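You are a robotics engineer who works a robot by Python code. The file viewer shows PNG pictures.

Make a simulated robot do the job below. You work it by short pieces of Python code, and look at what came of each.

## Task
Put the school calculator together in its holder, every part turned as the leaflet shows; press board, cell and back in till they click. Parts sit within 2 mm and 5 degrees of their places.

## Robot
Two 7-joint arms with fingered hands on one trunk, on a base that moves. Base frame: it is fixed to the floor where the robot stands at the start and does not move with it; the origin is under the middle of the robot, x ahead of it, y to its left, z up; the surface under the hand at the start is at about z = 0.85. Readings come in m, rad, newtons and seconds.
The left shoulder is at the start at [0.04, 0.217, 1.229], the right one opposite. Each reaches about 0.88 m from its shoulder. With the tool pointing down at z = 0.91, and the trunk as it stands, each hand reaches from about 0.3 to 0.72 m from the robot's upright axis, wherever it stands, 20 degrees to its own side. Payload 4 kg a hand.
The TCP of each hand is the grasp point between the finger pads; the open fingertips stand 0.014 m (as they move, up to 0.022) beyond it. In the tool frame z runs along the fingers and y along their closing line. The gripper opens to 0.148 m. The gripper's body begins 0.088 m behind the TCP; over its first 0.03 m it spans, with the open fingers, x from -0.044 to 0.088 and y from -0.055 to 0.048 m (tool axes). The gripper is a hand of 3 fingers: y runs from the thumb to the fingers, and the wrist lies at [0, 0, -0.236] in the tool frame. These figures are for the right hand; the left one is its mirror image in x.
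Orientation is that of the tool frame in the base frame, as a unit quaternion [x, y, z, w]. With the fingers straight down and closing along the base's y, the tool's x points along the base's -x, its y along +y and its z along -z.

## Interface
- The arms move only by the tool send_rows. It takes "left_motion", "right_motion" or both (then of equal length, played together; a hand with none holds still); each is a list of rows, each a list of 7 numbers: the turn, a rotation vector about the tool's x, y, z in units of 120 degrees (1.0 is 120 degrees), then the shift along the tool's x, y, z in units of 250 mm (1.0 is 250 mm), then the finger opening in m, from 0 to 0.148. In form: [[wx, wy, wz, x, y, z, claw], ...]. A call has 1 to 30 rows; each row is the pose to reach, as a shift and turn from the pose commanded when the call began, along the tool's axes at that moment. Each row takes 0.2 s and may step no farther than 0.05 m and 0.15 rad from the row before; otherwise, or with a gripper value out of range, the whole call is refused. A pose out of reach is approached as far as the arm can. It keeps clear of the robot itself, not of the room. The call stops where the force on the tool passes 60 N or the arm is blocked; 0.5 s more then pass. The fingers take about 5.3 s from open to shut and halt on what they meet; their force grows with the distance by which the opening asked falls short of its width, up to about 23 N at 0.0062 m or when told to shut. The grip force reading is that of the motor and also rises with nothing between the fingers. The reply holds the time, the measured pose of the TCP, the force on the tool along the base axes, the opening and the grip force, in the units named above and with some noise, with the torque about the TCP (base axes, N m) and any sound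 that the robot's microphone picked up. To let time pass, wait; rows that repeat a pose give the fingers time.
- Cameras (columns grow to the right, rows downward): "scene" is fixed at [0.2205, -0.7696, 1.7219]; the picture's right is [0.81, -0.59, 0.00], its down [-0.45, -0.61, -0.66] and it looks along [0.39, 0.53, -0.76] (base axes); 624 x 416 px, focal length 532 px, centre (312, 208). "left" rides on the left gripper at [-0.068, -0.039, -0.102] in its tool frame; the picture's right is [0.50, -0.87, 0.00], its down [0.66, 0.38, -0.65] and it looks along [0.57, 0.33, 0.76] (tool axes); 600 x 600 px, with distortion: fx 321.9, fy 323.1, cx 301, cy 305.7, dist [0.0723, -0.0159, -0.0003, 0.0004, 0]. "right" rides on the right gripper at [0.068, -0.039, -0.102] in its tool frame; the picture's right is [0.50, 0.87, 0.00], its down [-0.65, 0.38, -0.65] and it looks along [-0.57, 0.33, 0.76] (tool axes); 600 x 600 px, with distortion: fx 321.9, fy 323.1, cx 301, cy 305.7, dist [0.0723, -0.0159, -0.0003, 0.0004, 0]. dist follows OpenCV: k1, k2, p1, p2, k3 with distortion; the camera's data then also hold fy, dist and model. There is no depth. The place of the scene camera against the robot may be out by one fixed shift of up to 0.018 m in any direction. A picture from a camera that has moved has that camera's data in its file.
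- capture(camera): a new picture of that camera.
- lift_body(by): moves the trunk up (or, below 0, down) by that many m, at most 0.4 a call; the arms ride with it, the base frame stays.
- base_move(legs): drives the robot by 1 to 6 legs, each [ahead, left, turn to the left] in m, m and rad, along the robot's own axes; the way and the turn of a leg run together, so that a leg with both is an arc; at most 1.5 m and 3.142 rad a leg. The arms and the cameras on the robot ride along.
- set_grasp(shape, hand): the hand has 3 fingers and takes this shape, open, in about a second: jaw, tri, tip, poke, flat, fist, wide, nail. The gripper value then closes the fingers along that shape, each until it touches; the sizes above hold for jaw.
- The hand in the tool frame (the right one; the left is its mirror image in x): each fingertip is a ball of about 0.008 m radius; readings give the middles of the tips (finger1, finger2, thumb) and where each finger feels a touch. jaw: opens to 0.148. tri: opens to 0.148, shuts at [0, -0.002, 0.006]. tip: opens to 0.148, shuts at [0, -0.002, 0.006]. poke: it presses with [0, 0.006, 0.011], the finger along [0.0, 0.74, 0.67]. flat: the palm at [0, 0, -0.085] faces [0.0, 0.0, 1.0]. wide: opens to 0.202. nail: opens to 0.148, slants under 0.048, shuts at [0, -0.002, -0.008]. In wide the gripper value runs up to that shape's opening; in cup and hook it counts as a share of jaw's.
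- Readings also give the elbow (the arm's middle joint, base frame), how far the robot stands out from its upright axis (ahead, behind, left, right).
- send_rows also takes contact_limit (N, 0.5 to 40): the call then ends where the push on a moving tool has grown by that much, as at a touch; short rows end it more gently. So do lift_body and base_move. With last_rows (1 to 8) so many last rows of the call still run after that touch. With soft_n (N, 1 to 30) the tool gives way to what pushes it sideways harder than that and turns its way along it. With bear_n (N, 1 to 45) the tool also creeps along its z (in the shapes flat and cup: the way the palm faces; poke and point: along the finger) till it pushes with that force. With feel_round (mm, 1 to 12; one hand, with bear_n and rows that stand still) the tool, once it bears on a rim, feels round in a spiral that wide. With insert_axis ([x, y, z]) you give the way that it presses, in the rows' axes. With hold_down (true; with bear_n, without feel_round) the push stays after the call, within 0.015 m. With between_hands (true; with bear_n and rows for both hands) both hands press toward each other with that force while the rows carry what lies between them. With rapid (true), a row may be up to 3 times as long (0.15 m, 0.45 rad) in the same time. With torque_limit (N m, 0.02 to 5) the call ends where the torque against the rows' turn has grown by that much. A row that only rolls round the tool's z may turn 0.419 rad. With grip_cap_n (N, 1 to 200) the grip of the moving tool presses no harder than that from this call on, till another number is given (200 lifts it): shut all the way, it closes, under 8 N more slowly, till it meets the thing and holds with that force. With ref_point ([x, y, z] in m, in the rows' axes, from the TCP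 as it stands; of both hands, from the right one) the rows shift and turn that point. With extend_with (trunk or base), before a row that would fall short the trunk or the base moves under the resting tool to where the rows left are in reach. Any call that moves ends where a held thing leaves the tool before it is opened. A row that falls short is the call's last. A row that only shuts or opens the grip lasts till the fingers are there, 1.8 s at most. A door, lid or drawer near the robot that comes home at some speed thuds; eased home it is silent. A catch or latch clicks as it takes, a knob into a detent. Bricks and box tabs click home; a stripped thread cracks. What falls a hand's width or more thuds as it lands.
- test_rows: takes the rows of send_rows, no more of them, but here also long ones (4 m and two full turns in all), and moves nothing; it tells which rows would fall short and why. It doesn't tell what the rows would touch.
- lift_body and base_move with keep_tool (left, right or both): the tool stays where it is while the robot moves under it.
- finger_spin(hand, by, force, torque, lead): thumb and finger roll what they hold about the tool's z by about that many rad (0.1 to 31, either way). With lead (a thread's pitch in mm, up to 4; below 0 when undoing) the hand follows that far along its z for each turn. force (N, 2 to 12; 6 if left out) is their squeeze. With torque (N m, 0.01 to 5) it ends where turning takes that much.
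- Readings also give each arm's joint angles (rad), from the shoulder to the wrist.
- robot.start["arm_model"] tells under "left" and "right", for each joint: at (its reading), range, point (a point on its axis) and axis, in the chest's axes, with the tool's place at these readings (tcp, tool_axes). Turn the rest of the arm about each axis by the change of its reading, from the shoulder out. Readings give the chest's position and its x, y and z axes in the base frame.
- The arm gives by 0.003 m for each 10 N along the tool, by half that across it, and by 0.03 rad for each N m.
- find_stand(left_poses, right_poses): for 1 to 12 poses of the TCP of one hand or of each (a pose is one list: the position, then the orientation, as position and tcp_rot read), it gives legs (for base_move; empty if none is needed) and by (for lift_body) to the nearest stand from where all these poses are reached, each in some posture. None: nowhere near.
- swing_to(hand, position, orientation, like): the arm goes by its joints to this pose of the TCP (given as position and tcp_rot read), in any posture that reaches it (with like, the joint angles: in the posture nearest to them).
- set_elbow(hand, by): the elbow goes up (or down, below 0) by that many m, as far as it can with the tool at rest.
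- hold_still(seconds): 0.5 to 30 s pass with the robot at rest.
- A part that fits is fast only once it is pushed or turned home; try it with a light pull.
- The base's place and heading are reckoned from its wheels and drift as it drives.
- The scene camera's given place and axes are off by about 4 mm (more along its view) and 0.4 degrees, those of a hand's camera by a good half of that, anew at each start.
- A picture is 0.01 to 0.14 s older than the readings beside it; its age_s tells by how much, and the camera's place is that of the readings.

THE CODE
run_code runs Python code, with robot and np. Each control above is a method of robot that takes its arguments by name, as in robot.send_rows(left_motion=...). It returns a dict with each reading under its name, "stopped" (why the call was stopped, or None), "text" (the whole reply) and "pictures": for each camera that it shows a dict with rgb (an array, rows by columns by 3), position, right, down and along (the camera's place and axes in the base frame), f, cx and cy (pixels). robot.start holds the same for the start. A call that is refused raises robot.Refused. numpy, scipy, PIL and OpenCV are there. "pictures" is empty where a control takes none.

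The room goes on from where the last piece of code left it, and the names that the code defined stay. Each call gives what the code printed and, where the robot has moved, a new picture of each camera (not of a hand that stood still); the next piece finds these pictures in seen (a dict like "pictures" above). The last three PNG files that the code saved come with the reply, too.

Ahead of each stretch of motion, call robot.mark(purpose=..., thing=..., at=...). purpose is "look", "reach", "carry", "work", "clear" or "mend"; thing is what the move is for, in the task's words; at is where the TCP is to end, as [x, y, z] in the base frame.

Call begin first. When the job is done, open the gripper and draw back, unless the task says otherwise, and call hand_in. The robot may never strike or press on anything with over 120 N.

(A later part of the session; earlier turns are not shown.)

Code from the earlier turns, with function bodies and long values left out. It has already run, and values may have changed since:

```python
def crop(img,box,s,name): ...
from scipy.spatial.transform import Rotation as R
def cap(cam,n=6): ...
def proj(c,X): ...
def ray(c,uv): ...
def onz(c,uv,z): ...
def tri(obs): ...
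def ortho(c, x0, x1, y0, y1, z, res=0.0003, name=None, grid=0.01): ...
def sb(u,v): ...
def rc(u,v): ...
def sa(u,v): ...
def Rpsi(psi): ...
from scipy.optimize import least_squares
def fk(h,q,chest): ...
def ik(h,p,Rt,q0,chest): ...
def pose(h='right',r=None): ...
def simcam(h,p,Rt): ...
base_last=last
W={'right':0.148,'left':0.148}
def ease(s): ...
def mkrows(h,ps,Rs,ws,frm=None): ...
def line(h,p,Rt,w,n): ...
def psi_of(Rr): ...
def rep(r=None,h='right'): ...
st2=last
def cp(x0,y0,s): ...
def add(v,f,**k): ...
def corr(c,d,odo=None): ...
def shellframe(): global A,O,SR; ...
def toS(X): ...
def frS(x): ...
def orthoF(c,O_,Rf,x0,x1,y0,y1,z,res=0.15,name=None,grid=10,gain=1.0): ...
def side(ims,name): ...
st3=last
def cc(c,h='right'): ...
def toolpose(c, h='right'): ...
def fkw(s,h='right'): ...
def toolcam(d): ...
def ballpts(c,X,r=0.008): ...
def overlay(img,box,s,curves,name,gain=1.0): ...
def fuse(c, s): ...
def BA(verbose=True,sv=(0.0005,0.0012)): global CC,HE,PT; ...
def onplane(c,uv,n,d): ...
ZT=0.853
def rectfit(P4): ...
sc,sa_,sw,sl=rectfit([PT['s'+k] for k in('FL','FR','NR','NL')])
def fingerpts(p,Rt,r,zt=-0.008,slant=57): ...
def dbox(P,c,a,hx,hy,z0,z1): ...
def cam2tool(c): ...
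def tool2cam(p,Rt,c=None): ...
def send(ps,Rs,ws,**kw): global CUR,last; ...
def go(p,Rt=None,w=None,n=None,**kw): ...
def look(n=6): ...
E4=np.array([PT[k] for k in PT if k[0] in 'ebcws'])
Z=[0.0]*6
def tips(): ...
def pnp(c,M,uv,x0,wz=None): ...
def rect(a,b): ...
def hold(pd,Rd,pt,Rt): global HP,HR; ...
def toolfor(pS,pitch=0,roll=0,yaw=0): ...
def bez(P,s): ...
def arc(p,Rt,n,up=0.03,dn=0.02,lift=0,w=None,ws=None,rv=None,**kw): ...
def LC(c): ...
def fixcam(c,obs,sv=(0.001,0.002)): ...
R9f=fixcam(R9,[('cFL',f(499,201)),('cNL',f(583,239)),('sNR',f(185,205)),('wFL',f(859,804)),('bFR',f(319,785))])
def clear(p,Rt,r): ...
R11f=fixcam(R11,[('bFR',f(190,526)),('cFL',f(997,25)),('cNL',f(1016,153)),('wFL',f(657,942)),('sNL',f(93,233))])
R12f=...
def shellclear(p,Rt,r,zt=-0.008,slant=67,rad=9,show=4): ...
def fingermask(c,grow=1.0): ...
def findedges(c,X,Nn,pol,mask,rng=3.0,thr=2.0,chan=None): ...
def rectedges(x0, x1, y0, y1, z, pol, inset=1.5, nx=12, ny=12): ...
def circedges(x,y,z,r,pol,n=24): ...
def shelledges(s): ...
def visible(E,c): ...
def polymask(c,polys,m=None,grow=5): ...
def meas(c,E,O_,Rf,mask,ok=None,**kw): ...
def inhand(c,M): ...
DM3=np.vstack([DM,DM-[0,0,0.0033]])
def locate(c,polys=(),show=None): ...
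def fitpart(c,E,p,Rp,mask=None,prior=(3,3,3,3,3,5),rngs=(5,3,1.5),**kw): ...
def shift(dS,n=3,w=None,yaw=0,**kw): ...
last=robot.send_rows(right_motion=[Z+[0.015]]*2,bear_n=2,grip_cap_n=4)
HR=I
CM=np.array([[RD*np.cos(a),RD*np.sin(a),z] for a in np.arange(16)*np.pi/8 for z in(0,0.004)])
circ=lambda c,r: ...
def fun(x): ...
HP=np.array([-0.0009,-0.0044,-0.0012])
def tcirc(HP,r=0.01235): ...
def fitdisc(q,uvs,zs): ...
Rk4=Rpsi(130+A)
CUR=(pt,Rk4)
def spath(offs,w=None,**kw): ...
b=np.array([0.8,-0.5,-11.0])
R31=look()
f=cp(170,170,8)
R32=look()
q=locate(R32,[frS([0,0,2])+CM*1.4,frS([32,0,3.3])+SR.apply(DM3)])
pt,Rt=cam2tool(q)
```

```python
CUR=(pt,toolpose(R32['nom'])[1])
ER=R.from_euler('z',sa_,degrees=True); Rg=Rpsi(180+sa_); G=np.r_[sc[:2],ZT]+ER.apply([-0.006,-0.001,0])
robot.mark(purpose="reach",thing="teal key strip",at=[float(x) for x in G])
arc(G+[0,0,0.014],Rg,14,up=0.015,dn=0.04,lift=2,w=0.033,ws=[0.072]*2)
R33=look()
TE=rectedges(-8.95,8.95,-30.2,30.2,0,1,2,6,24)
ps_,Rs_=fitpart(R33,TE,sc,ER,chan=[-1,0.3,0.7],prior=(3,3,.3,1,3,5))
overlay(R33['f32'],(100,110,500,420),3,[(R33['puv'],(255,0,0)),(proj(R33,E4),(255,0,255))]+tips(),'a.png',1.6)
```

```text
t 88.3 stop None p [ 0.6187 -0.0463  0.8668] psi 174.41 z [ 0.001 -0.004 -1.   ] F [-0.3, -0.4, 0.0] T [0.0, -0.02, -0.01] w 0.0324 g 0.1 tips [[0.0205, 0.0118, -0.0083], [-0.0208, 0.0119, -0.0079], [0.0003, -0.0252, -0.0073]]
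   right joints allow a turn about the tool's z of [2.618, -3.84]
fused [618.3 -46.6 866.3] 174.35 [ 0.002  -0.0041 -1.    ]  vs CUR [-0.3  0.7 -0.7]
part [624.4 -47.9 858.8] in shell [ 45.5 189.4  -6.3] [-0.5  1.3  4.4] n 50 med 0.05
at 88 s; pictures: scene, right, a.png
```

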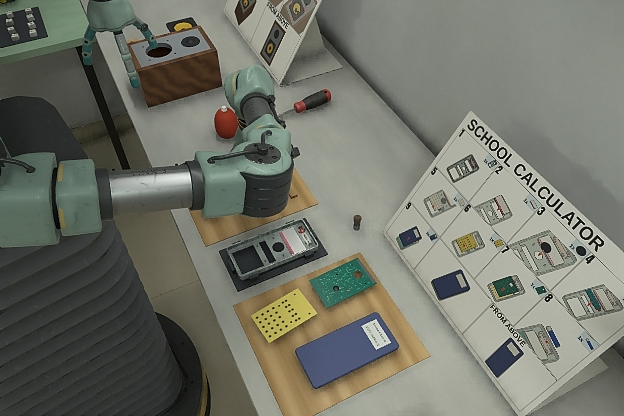

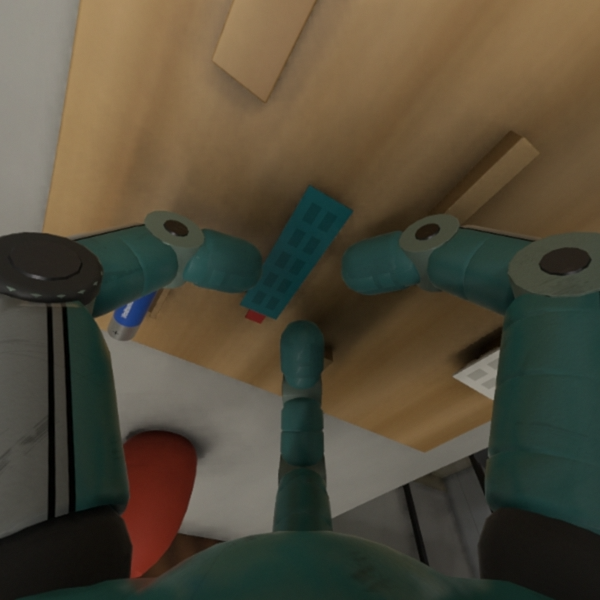

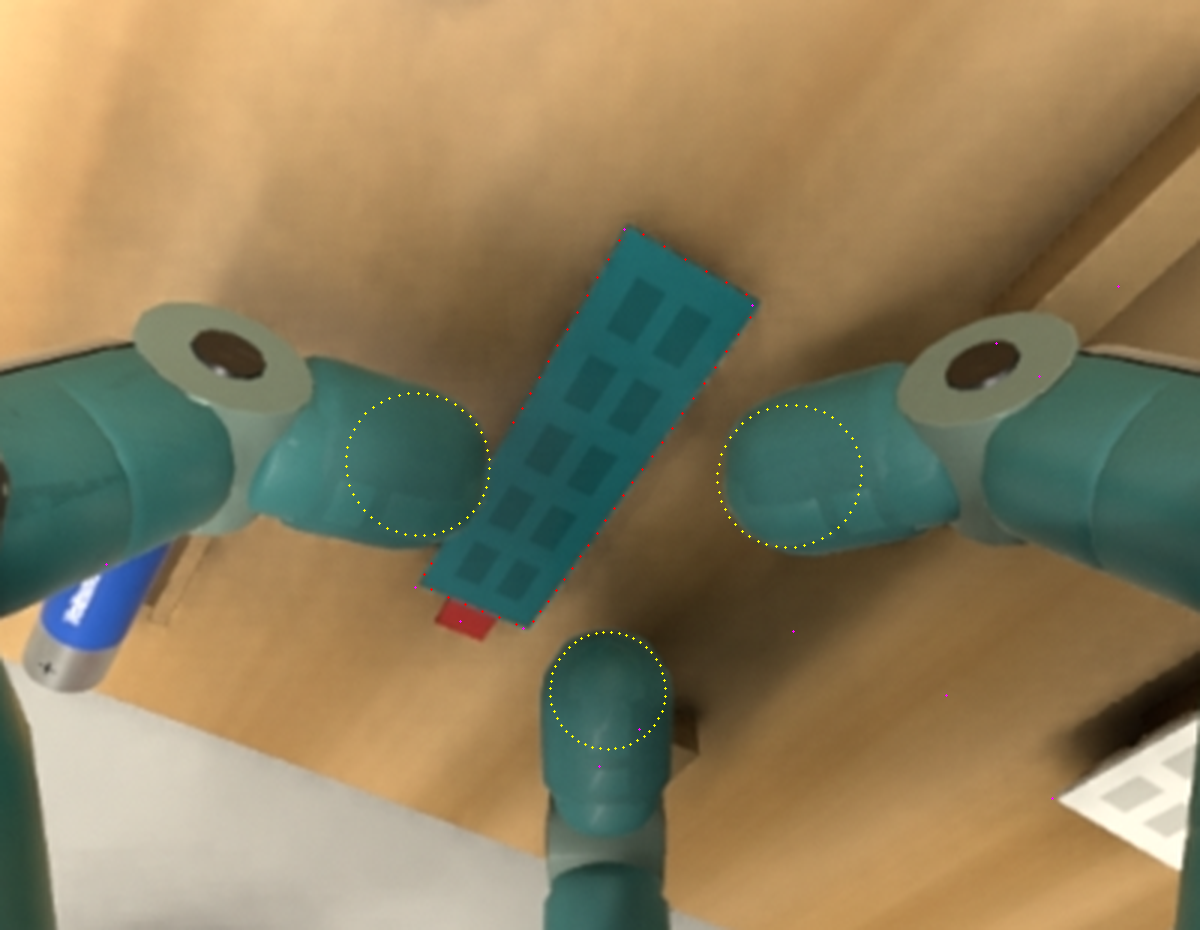

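```python
CUR=(cam2tool(R33)[0],Rg)
ex=ER.apply([1,0,0])/1000; G2=G+7*ex
send([G+[0,0,0.009],G+[0,0,0.005]+ex*0.5,G+[0,0,0.0032]+ex*1.5,G+[0,0,0.0025]+ex*4,G+[0,0,0.0015]+ex*6.5,G2+[0,0,0.0005]],[Rg]*6,[0.033]*6,contact_limit=3)
if last['stopped'] is None:
    last=robot.send_rows(right_motion=[Z+[0.033]]*2+[Z+[0.018]]*2,bear_n=1.5,grip_cap_n=2); rep(); W['right']=0.018
R34=look()
ps_,Rs_=fitpart(R34,TE,sc+5.5*ex,ER,chan=[-1,0.3,0.7],prior=(3,3,1,2,3,5),rngs=(8,4,1.5))
overlay(R34['f32'],(100,110,500,420),3,[(R34['puv'],(255,0,0))]+tips(),'a.png',1.6)
```

```text
t 89.9 stop None p [ 0.6244 -0.049   0.8534] psi 174.41 z [ 0.001 -0.004 -1.   ] F [0.1, 0.1, 0.0] T [0.03, 0.0, -0.02] w 0.0324 g 0.0 tips [[0.0205, 0.0118, -0.0083], [-0.0208, 0.0119, -0.0079], [0.0003, -0.0252, -0.0073]]
   right joints allow a turn about the tool's z of [2.618, -3.84]
t 91.9 stop None p [ 0.6257 -0.0481  0.851 ] psi 174.41 z [ 0.001 -0.004 -1.   ] F [-0.4, 0.1, 2.4] T [-0.02, -0.02, 0.01] w 0.0203 g 1.5 tips [[0.0135, 0.0081, -0.009], [-0.0154, 0.0078, -0.0087], [-0.0002, -0.0181, -0.0093]]
   left_mean force [0.16, 0.13, 0.12]
   right_mean force [-0.03, 0.08, 0.64]
   right_touch [[0.0136, 0.0065, -0.0016], [-0.0156, 0.0064, -0.0024], [0.0002, -0.0136, -0.0049]]
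   right joints allow a turn about the tool's z of [2.618, -3.84]
fused [625.9 -48.4 851.3] 174.43 [ 0.0034 -0.0036 -1.    ]  vs CUR [ 0.4 -0.4 -2.2]
part [631.7 -51.3 864.6] in shell [ 53.3 187.3  -0.5] [ -2.6 -35.4   6.3] n 35 med 0.33
at 92 s; pictures: scene, right, a.png
```

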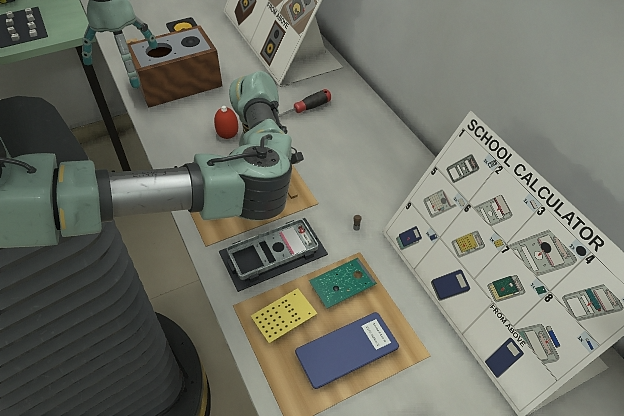

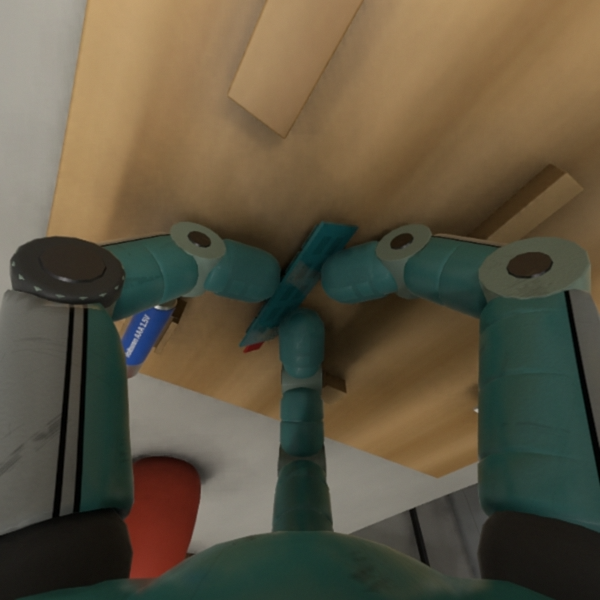

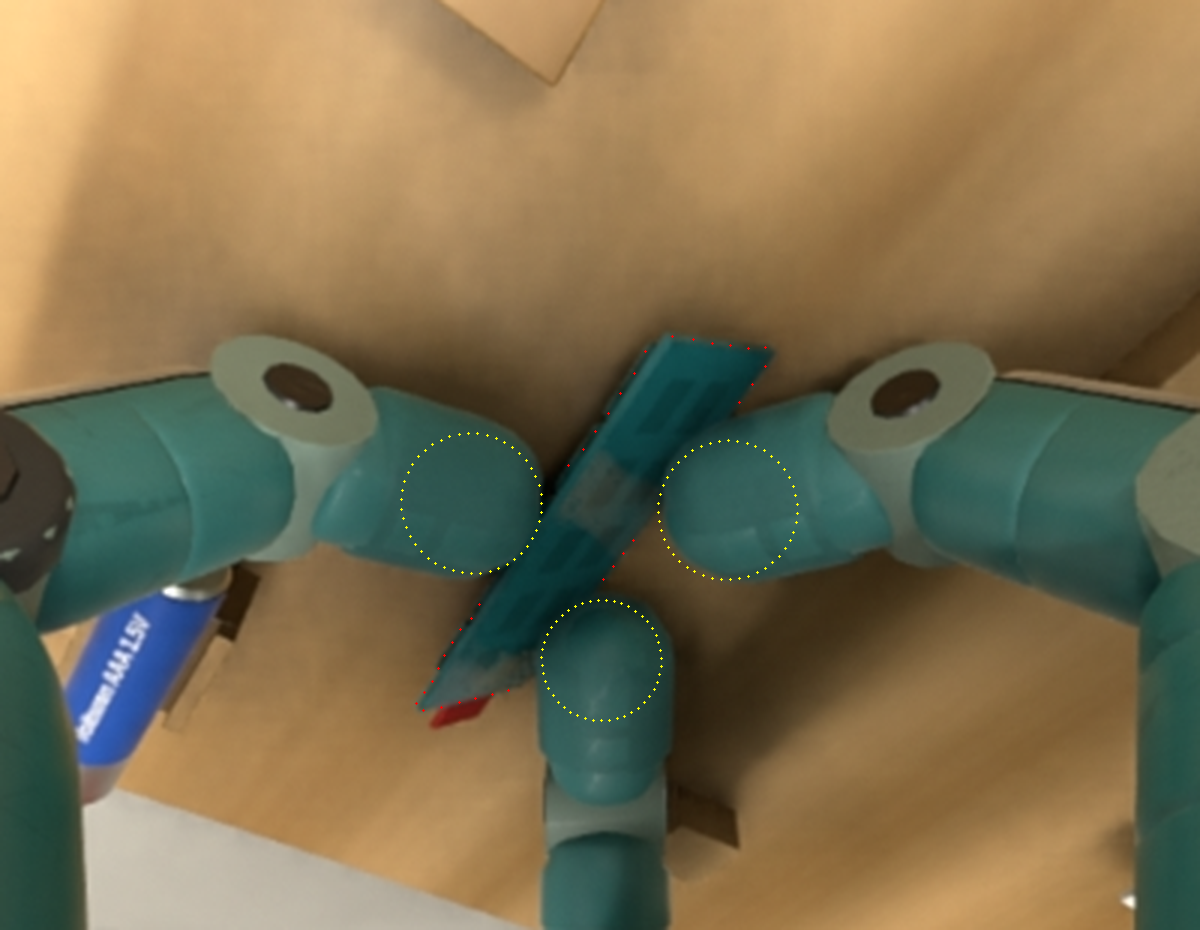

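```python
robot.mark(purpose="mend",thing="teal key strip",at=[float(x) for x in G2])
CUR=(cam2tool(R34)[0],Rg)
p=CUR[0]+[0,0,0.0005]
send([p]*3,[Rg]*3,[0.036]*3); W['right']=0.036
R35=look()
ps_,Rs_=fitpart(R35,TE,sc+5.5*ex,ER,chan=[-1,0.3,0.7],prior=(3,3,1,2,3,5),rngs=(8,4,1.5))
overlay(R35['f32'],(100,110,500,420),3,[(R35['puv'],(255,0,0))]+tips(),'a.png',1.6)
```

```text
t 93.6 stop None p [ 0.6259 -0.0482  0.8513] psi 174.41 z [ 0.004 -0.004 -1.   ] F [-0.3, 0.5, 4.3] T [0.02, -0.02, -0.01] w 0.0378 g 1.4 tips [[0.0214, 0.0131, -0.0088], [-0.0237, 0.0129, -0.0087], [0.0, -0.0251, -0.0082]]
   left_mean force [-0.14, -0.45, -0.22]
   right_mean force [0.23, 0.07, 3.48]
   right_touch [[0.0165, 0.013, -0.0012], [-0.0189, 0.0122, -0.001], [-0.0002, -0.0247, -0.0014]]
   right joints allow a turn about the tool's z of [2.618, -3.84]
fused [626.2 -48.5 851.6] 174.42 [ 0.0053 -0.0037 -1.    ]  vs CUR [ 0.3 -0.1 -0.2]
part [633.4 -50.3 859.4] in shell [ 54.8 188.5  -5.7] [-0.8  0.7  3.5] n 53 med 0.07
at 94 s; pictures: scene, right, a.png
```

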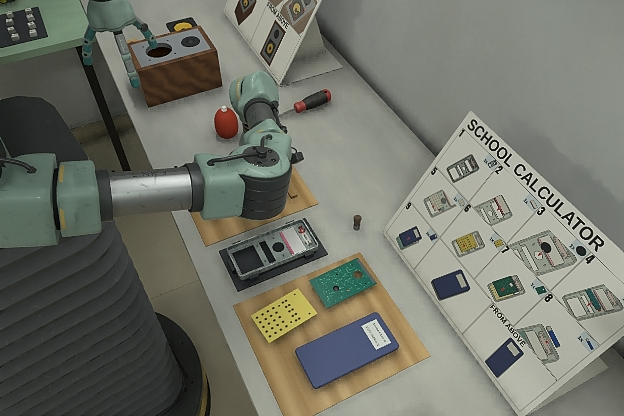

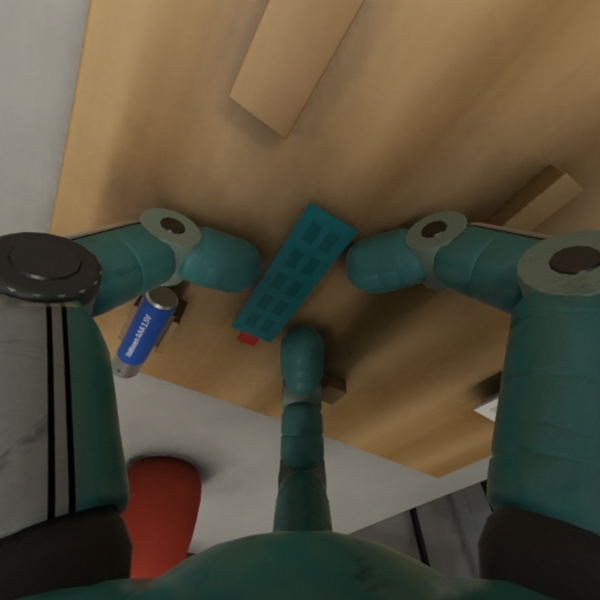

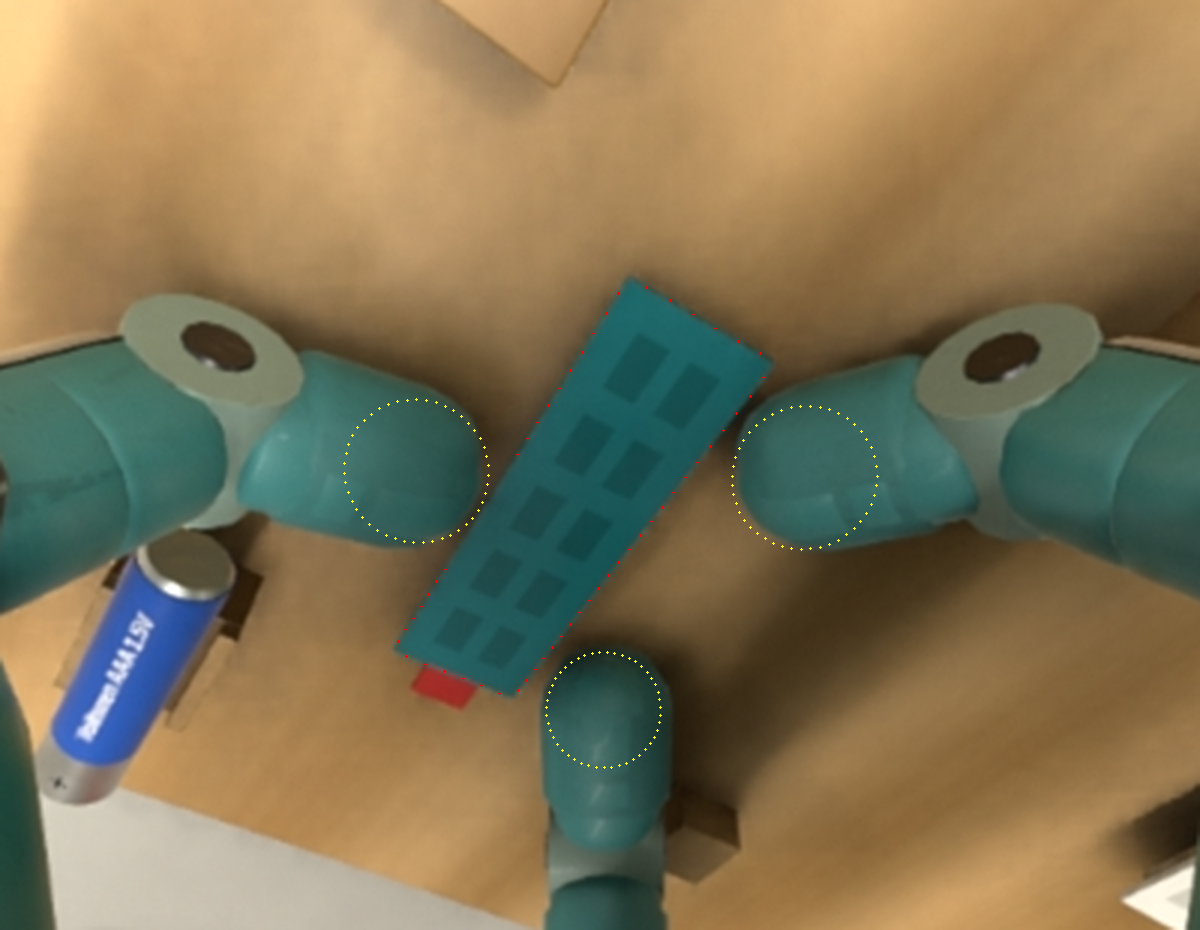

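```python
robot.mark(purpose="reach",thing="teal key strip",at=[float(x) for x in G2])
p=CUR[0]+1.6*ex+[0,-0.001,0.001]
send([p]*3,[Rg]*3,[0.036,0.023,0.023],grip_cap_n=2); W['right']=0.023
R36=look(); ps_,Rs_=fitpart(R36,TE,ps_,Rs_,chan=[-1,0.3,0.7],prior=(3,3,1,2,5,5),rngs=(6,3,1.5)); hold(ps_,Rs_,*cam2tool(R36))
a=overlay(R36['f32'],(190,180,410,380),3,[(R36['puv'],(255,0,0))]+tips(),None,1.6)
if abs(Rs_.as_euler('xyz',degrees=True)[1])<8:
    robot.mark(purpose="carry",thing="teal key strip",at=[float(x) for x in frS([-18.5,0,3])])
    send([p+[0,0,.003],p+[0,0,.008]],[Rg]*2,[0.023]*2)
R37=look(); pt,Rt=cam2tool(R37); ps_,Rs_=fitpart(R37,TE,pt+Rt.apply(HP),Rt*HR,chan=[-1,0.3,0.7],prior=(3,3,1,2,5,5),rngs=(6,3,1.5)); hold(ps_,Rs_,pt,Rt)
b=overlay(R37['f32'],(190,180,410,380),3,[(R37['puv'],(255,0,0))]+tips(),None,1.6); side([a,b],'a.png')
```

```text
t 94.5 stop None p [ 0.6269 -0.051   0.8519] psi 174.41 z [ 0.001 -0.004 -1.   ] F [1.0, 0.2, -0.1] T [-0.02, 0.03, 0.03] w 0.035 g 2.3 tips [[0.0214, 0.0131, -0.0088], [-0.0223, 0.0115, -0.0092], [-0.0002, -0.0236, -0.0091]]
   left_mean force [0.02, 0.39, 0.24]
   right_mean force [-0.02, 0.04, 1.14]
   right_touch [None, None, [0.0001, -0.0239, -0.001]]
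   right joints allow a turn about the tool's z of [2.618, -3.84]
fused [627.3 -50.8 852. ] 174.41 [ 0.0023 -0.0043 -1.    ]  vs CUR [-0.3 -1.3 -0.8]
part [633.6 -51.4 860. ] in shell [ 55.2 187.6  -5. ] [-0.9  0.6  3.5] n 43 med 0.04
in hand [-0.  -6.4 -8. ]
t 95.3 stop stopped in row 2 (right hand): the held thing left the tool; the commanded pose is now the measured one p [ 0.6277 -0.0507  0.8597] psi 174.41 z [ 0.004 -0.004 -1.   ] F [0.5, 0.0, 0.0] T [-0.01, 0.0, 0.02] w 0.0275 g 2.0 tips [[0.0192, 0.0105, -0.0079], [-0.0187, 0.0108, -0.0074], [-0.0002, -0.0207, -0.0075]]
   right joints allow a turn about the tool's z of [2.618, -3.84]
   stopped in row 2 (right hand) the held thing left the tool; the commanded pose is now the measured one
fused [627.9 -50.7 859.5] 174.35 [ 0.0053 -0.0049 -1.    ]  vs CUR [ 0.4 -1.1 -1.3]
part [636.  -51.4 867.3] in shell [ 57.6 187.9   2.3] [ -0.2 -10.1   3.2] n 26 med 0.06
in hand [-0.  -8.2 -7.8]
at 95 s; pictures: scene, right, a.png
```

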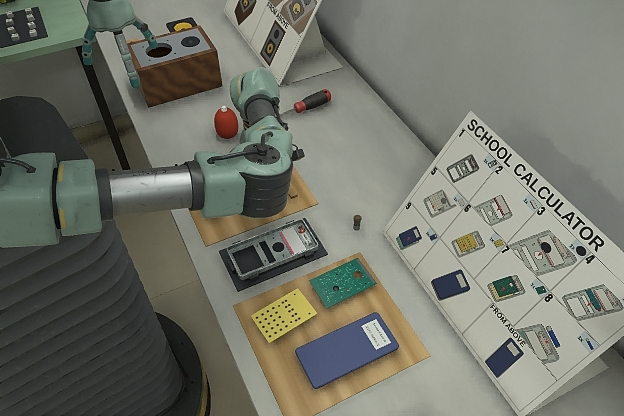

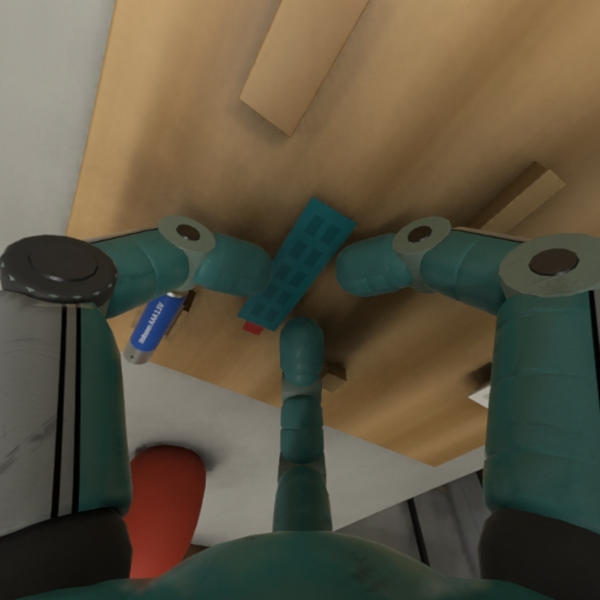

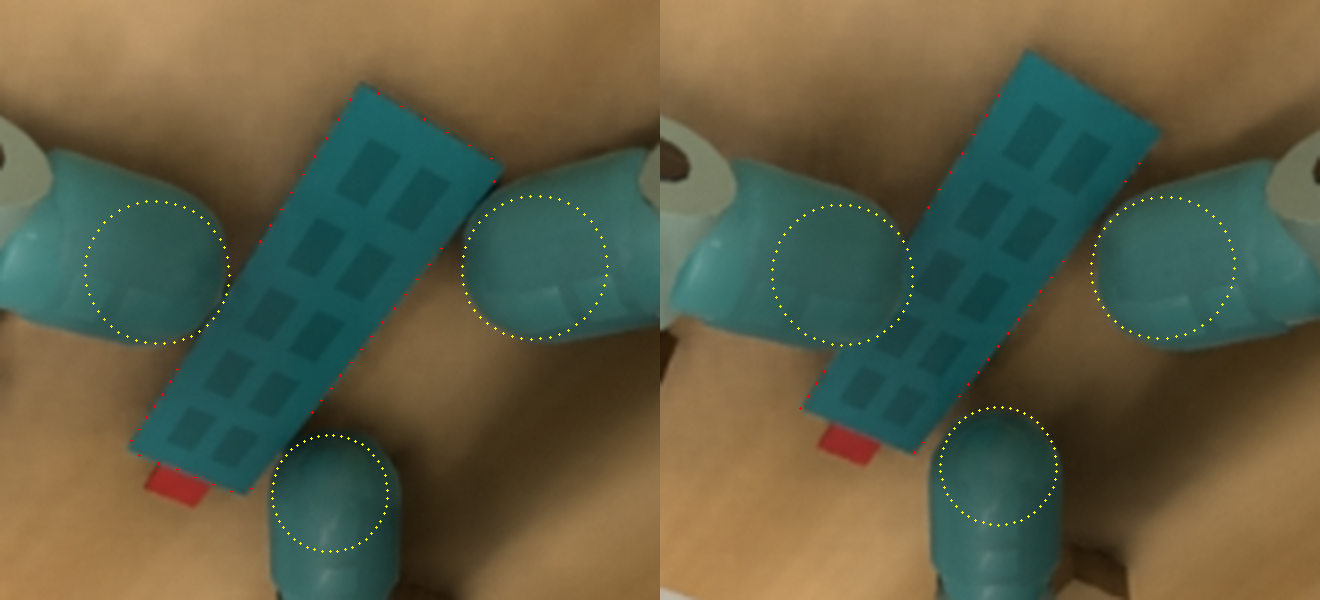

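```python
robot.mark(purpose="mend",thing="teal key strip",at=[float(x) for x in G2])
CUR=(pt,Rg); p=np.r_[pt[:2],0.8529]
send([pt,pt,(pt+p)/2,p,p],[Rg]*5,[0.034]*5)
send([p]*2,[Rg]*2,[0.023]*2); W['right']=0.023
R38=look(); ps_,Rs_=fitpart(R38,TE,np.array([.633,-.0514,.8597]),ER,chan=[-1,0.3,0.7],prior=(3,3,1,2,5,5),rngs=(6,3,1.5)); hold(ps_,Rs_,*cam2tool(R38))
overlay(R38['f32'],(190,180,410,380),4,[(R38['puv'],(255,0,0))]+tips(),'a.png',1.6)
```

```text
t 97.1 stop None p [ 0.6265 -0.0488  0.8531] psi 174.41 z [ 0.001 -0.004 -1.   ] F [-0.9, -0.8, 0.3] T [-0.01, 0.03, -0.03] w 0.0318 g 0.0 tips [[0.0215, 0.012, -0.0079], [-0.0215, 0.0114, -0.0081], [0.0001, -0.0242, -0.0075]]
   right joints allow a turn about the tool's z of [2.618, -3.84]
t 98.4 stop None p [ 0.6266 -0.0485  0.8533] psi 174.41 z [ 0.001 -0.004 -1.   ] F [-0.1, -0.3, 1.3] T [-0.02, 0.0, 0.0] w 0.0243 g 2.2 tips [[0.0161, 0.0092, -0.0093], [-0.0154, 0.0096, -0.009], [0.0006, -0.0206, -0.0081]]
   left_mean force [-0.07, 0.0, -0.05]
   right_mean force [0.05, 0.17, 0.33]
   right_touch [None, [-0.0167, 0.0027, -0.004], [-0.0006, -0.0131, -0.0022]]
   right joints allow a turn about the tool's z of [2.618, -3.84]
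fused [627.1 -49.6 853. ] 174.41 [ 0.002  -0.0046 -1.    ]  vs CUR [-0.8  1.1  0.1]
part [633.6 -50.6 859.4] in shell [ 55.  188.3  -5.7] [-1.1  0.3  4. ] n 36 med 0.05
in hand [ 0.5 -6.5 -6.4]
at 98 s; pictures: scene, right, a.png
```

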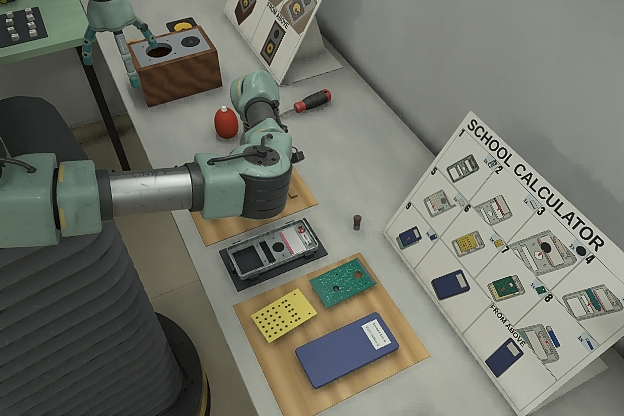

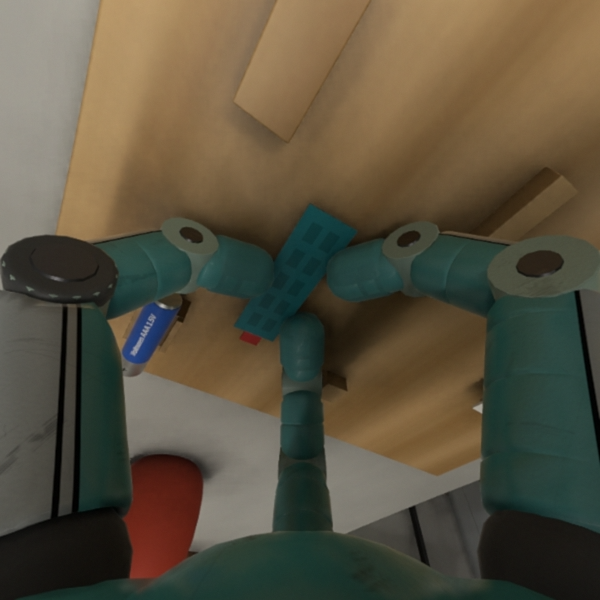

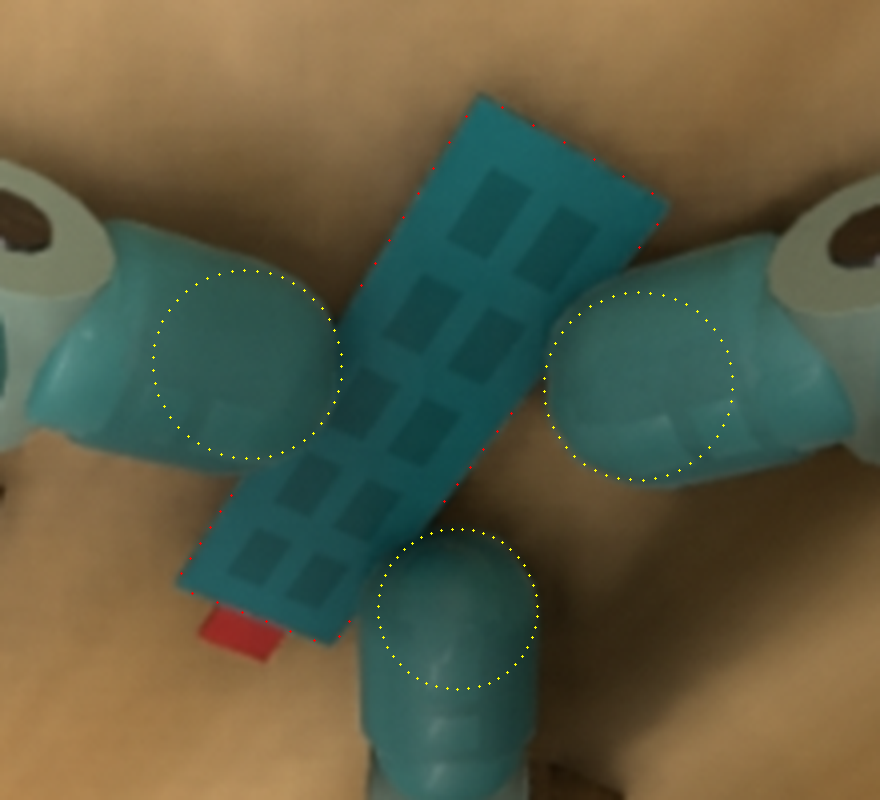

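```python
robot.mark(purpose="carry",thing="teal key strip",at=[float(x) for x in frS([-18.5,0,3])])
send([p+[0,0,.003],p+[0,0,.008]],[Rg]*2,[0.020]*2); W['right']=0.020
R39=look(); pt,Rt=cam2tool(R39); ps_,Rs_=fitpart(R39,TE,pt+Rt.apply(HP),Rt*HR,chan=[-1,0.3,0.7],prior=(3,3,3,2,10,5),rngs=(8,4,1.5)); hold(ps_,Rs_,pt,Rt)
overlay(R39['f32'],(190,180,410,380),4,[(R39['puv'],(255,0,0))]+tips(),'a.png',1.6)
```

```text
t 99.3 stop stopped in row 2 (right hand): the held thing left the tool; the commanded pose is now the measured one p [ 0.6278 -0.0494  0.8618] psi 174.41 z [ 0.004 -0.004 -1.   ] F [0.0, -1.0, 0.2] T [0.0, 0.0, 0.07] w 0.0223 g 1.9 tips [[0.0144, 0.0092, -0.0093], [-0.0149, 0.0091, -0.0083], [0.0003, -0.0189, -0.0069]]
   right joints allow a turn about the tool's z of [2.618, -3.84]
   stopped in row 2 (right hand) the held thing left the tool; the commanded pose is now the measured one
fused [627.9 -49.1 861.7] 174.4 [ 0.0048 -0.0042 -1.    ]  vs CUR [-0.   1.5  0.8]
part [637.8 -50.4 866.5] in shell [ 59.2 189.2   1.5] [  0.  -10.    3.7] n 34 med 0.05
in hand [  0.4 -10.   -4.8]
at 99 s; pictures: scene, right, a.png
```

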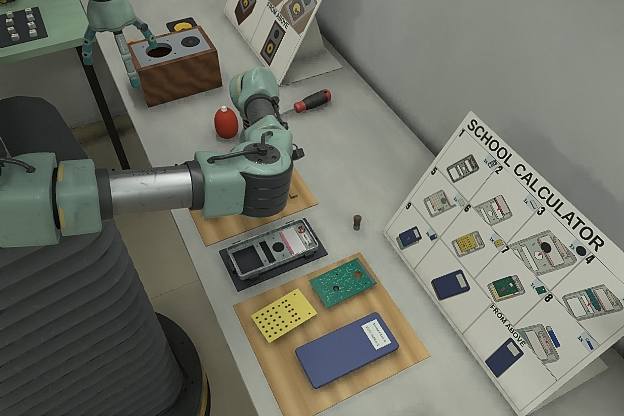

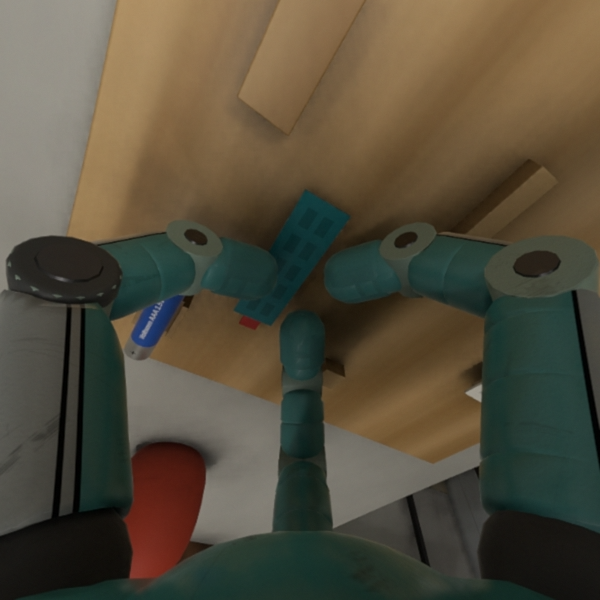

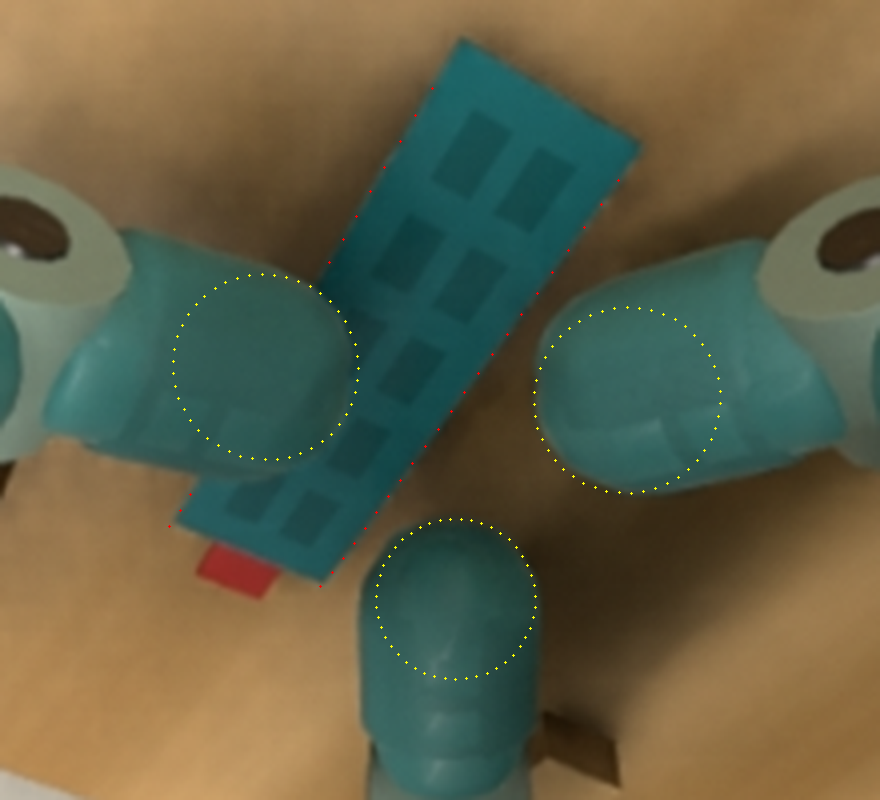

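```python
robot.mark(purpose="mend",thing="teal key strip",at=[float(x) for x in G2])
ps_,Rs_=fitpart(R39,TE,np.array([.6335,-.0506,.8594]),ER,chan=[-1,0.3,0.7],prior=(3,3,1,2,5,5),rngs=(6,3,1.5))
CUR=(pt,Rg); p=np.r_[pt[:2]+[0.0003,-0.001],0.8532]
send([pt,pt,(pt+p)/2,p,p],[Rg]*5,[0.034]*5)
last=robot.send_rows(right_motion=[Z+[0.017]]*3,bear_n=1.5,grip_cap_n=4); rep(); W['right']=0.017
R40=look(); ps_,Rs_=fitpart(R40,TE,ps_,ER,chan=[-1,0.3,0.7],prior=(3,3,1,2,5,5),rngs=(6,3,1.5)); hold(ps_,Rs_,*cam2tool(R40))
overlay(R40['f32'],(190,180,410,380),4,[(R40['puv'],(255,0,0))]+tips(),'a.png',1.6)
```

```text
part [635.8 -50.3 859.3] in shell [ 57.2 189.   -5.8] [-0.9  0.5  4. ] n 47 med 0.05
t 101.2 stop None p [ 0.628  -0.0513  0.8547] psi 174.41 z [ 0.001 -0.004 -1.   ] F [-0.7, -0.5, 0.6] T [-0.02, 0.01, -0.01] w 0.0332 g 0.0 tips [[0.0223, 0.0127, -0.0089], [-0.0216, 0.0131, -0.0083], [-0.0004, -0.0249, -0.008]]
   right joints allow a turn about the tool's z of [2.618, -3.84]
t 102.5 stop None p [ 0.6283 -0.0514  0.8547] psi 174.41 z [ 0.004 -0.004 -1.   ] F [-0.4, -0.7, 3.2] T [0.02, -0.01, -0.02] w 0.0199 g 3.6 tips [[0.0133, 0.0091, -0.0095], [-0.0129, 0.0078, -0.0085], [0.0004, -0.0183, -0.0092]]
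   left_mean force [0.01, 0.14, 0.4]
   right_mean force [-0.04, -0.45, 1.36]
   right_touch [[0.0136, 0.0031, -0.003], [-0.0129, 0.0027, -0.0036], [0.0001, -0.0139, -0.0025]]
   right joints allow a turn about the tool's z of [2.618, -3.84]
fused [628.  -51.1 853.7] 174.4 [ 0.0048 -0.0041 -1.    ]  vs CUR [-0.2 -1.   0.5]
part [634.5 -51.1 859.4] in shell [ 56.  188.   -5.7] [-0.9  0.7  4.1] n 33 med 0.06
in hand [-0.7 -6.5 -5.6]
at 103 s; pictures: scene, right, a.png
```

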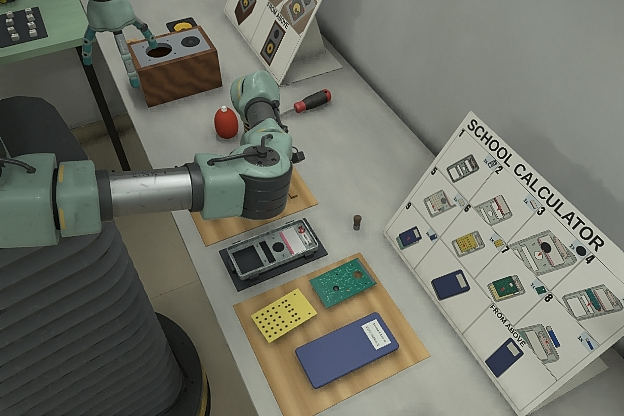

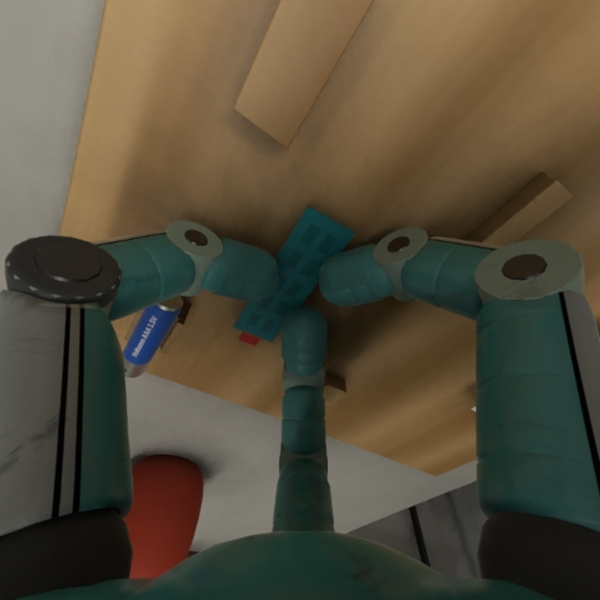

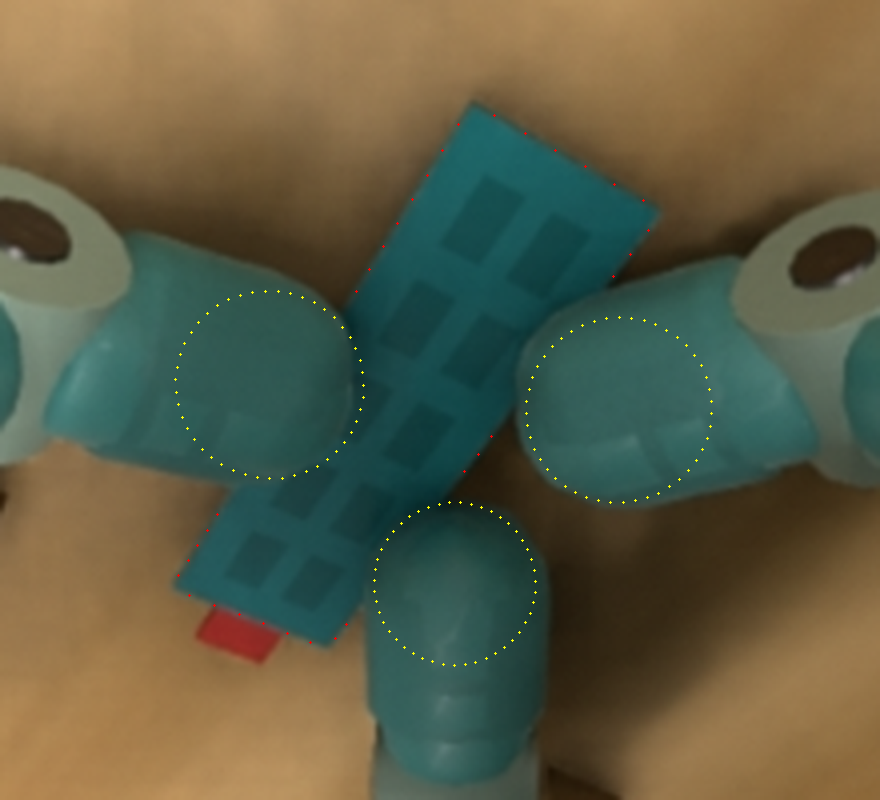

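```python
robot.mark(purpose="carry",thing="teal key strip",at=[float(x) for x in frS([-18.5,0,3])])
send([p+[0,0,.003],p+[0,0,.008]],[Rg]*2,[0.017]*2)
R41=look(); pt,Rt=cam2tool(R41); ps_,Rs_=fitpart(R41,TE,pt+Rt.apply(HP),Rt*HR,chan=[-1,0.3,0.7],prior=(3,3,3,2,10,5),rngs=(8,4,1.5)); hold(ps_,Rs_,pt,Rt)
overlay(R41['f32'],(190,180,410,380),4,[(R41['puv'],(255,0,0))]+tips(),'a.png',1.6)
```

```text
t 103.3 stop None p [ 0.6266 -0.0499  0.8607] psi 174.41 z [ 0.004 -0.004 -1.   ] F [-0.7, -0.1, -0.2] T [0.03, 0.01, -0.01] w 0.018 g 4.4 tips [[0.0133, 0.0091, -0.0095], [-0.0129, 0.0078, -0.0085], [-0.0002, -0.0183, -0.0082]]
   right_touch [[0.0132, 0.0029, -0.0024], [-0.0139, 0.0029, -0.0019], [-0.0009, -0.015, -0.0021]]
   right joints allow a turn about the tool's z of [2.618, -3.84]
fused [627.4 -50.8 860.1] 174.38 [ 0.0047 -0.0049 -1.    ]  vs CUR [-0.8 -0.7 -1.1]
part [634.1 -50.9 865.5] in shell [ 55.6 188.2   0.4] [-1.3  2.7  4.1] n 33 med 0.04
in hand [-0.6 -6.7 -5.4]
at 103 s; pictures: scene, right, a.png
```

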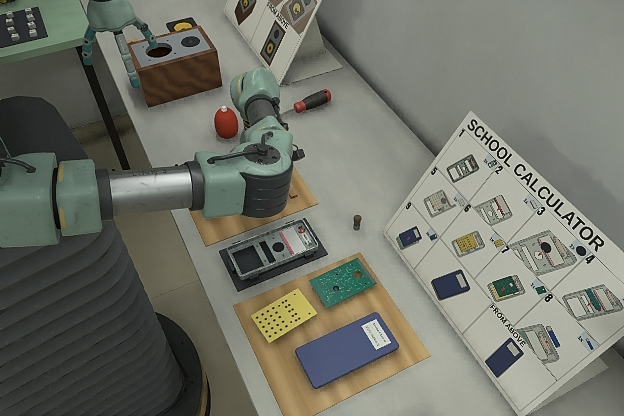

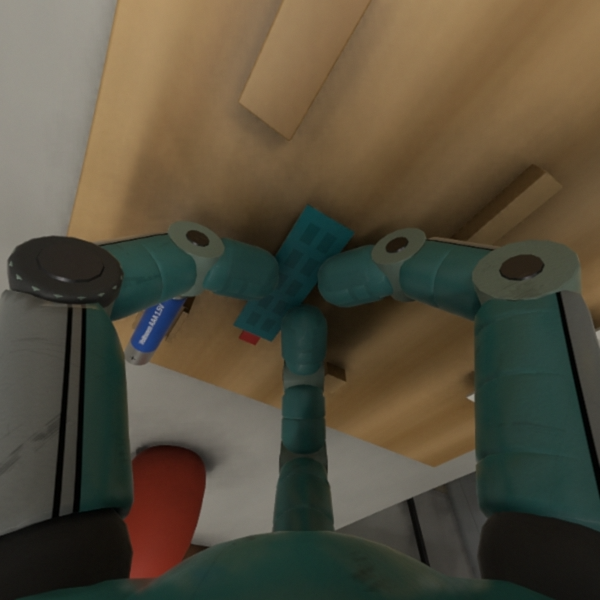

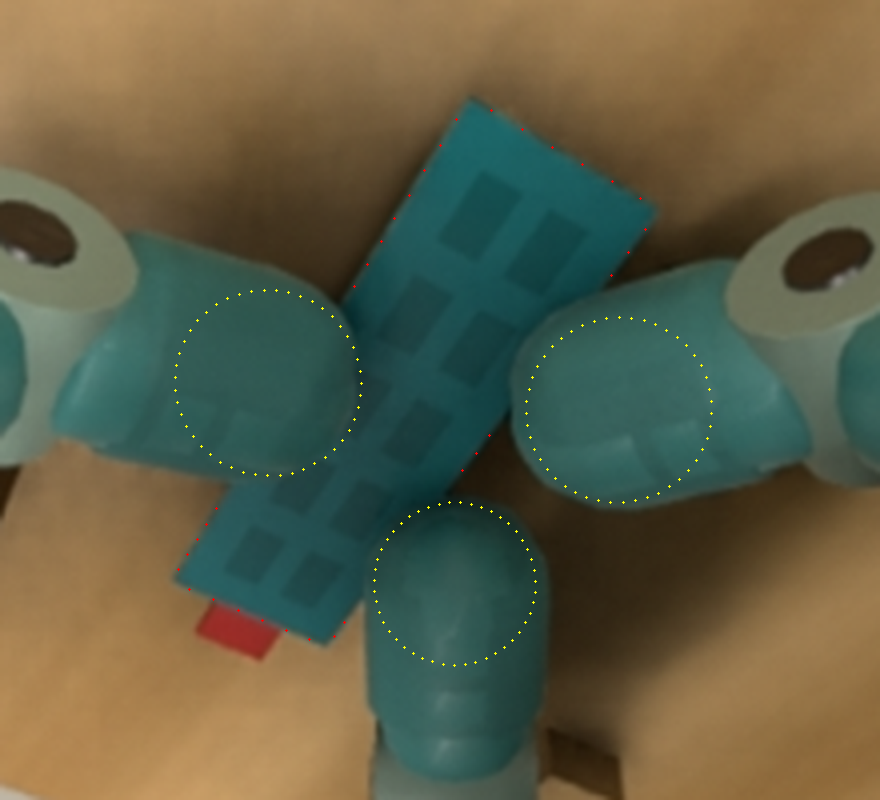

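```python
views=[CC['R2'],CC['R3'],R9f,R11f,R12f,CC['L2'],CC['R1']]
for c,s in ((CC['R2'],st2),(CC['R3'],st3),(CC['R1'],base_last)): c['st']=s
def multifit(views,p,Rp,dims,pol=1,chan=None,masks=None,free_tilt=False,nx=8,ny=20,inset=2.5):
    x=np.r_[np.zeros(6),dims]
    P_=lambda d:(p+d[:3]/1000,R.from_rotvec(np.radians(d[3:6]))*Rp)
    EE=lambda x:rectedges(-x[6]/2,x[6]/2,-x[7]/2,x[7]/2,0,pol,inset,nx,ny)
    for rng in(4,2,1.5):
        Ms=[meas(c,EE(x),*P_(x),fingermask(c,0.9) if c['rgb'].shape[0]==600 else None,rng=rng,chan=chan) for c in views]
        def fun(x):
            a,b=P_(x); Xw=a+b.apply(EE(x)[:,:3]/1000)
            return np.concatenate([((proj(c,Xw[i])-uv)*n).sum(1)/0.4 for c,(i,uv,n) in zip(views,Ms) if len(i)]+[x[3:5]/(2 if free_tilt else 0.05)])
        so=least_squares(fun,x,loss='cauchy',f_scale=rng); x=so.x
    a,b=P_(x); print((a*1000).round(1),b.as_euler('xyz',degrees=True).round(1),x[6:].round(2),[len(m[0]) for m in Ms],'med %.2f'%(np.median(np.abs(so.fun))*.4)); return a,b,x[6:]
for ch in([-1,0.3,0.7],[-1,1,0],[-0.62,0,1]):
    a,b,dm=multifit(views,sc,ER,[18,60.5],chan=ch)
    TE2=rectedges(-dm[0]/2,dm[0]/2,-dm[1]/2,dm[1]/2,0,1,2,6,24)
    fitpart(R33,TE2,a,b,chan=ch)
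    a,b=fitpart(R41,TE2,ps_,Rs_,chan=ch); print((Rt.inv().apply(a-pt)*1000).round(1))
f=cp(190,180,4)
a,b=pnp(R41,rect(.0183,.0606),[f(173,579),f(471,96),f(660,208),f(326,647)],np.r_[ps_,0,0,0]); print((Rt.inv().apply(a-pt)*1000).round(1))
```

```text
[624.6 -47.  858.4] [ 0.  -0.  -5.5] [18.21 60.52] [56, 55, 26, 27, 47, 56, 56] med 0.13
part [624.2 -47.5 858.1] in shell [ 45.3 189.8  -7. ] [-0.  -0.2  4.2] n 50 med 0.04
part [633.8 -50.2 864.3] in shell [ 55.2 188.8  -0.7] [-0.5  2.1  3.9] n 33 med 0.04
[-1.3 -6.3 -4.2]
[624.6 -47.  858.5] [ 0.  -0.  -5.5] [18.18 60.48] [56, 55, 26, 27, 47, 56, 56] med 0.11
part [624.2 -47.5 858. ] in shell [ 45.3 189.8  -7. ] [-0.  -0.3  4.2] n 50 med 0.04
part [633.8 -50.2 864.3] in shell [ 55.2 188.8  -0.7] [-0.5  2.1  3.9] n 33 med 0.05
[-1.3 -6.3 -4.2]
[624.6 -47.1 858.7] [ 0.  -0.  -5.4] [18.18 60.43] [56, 55, 26, 27, 47, 56, 56] med 0.16
part [624.3 -47.6 858.4] in shell [ 45.4 189.7  -6.7] [-0.1 -0.1  4.3] n 50 med 0.06
part [633.9 -50.4 864.9] in shell [ 55.4 188.5  -0.2] [-0.7  2.2  4. ] n 33 med 0.08
[-1.  -6.5 -4.7]
pos [633.4 -49.4 862.8] eul [ 0.7  2.9 -6.2] rms 0.14 sd [0.2 0.4 0.6] [0.6 0.9 0.2]
[-1.9 -5.9 -2.6]
at 103 s; pictures: none, as the robot has not moved
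```

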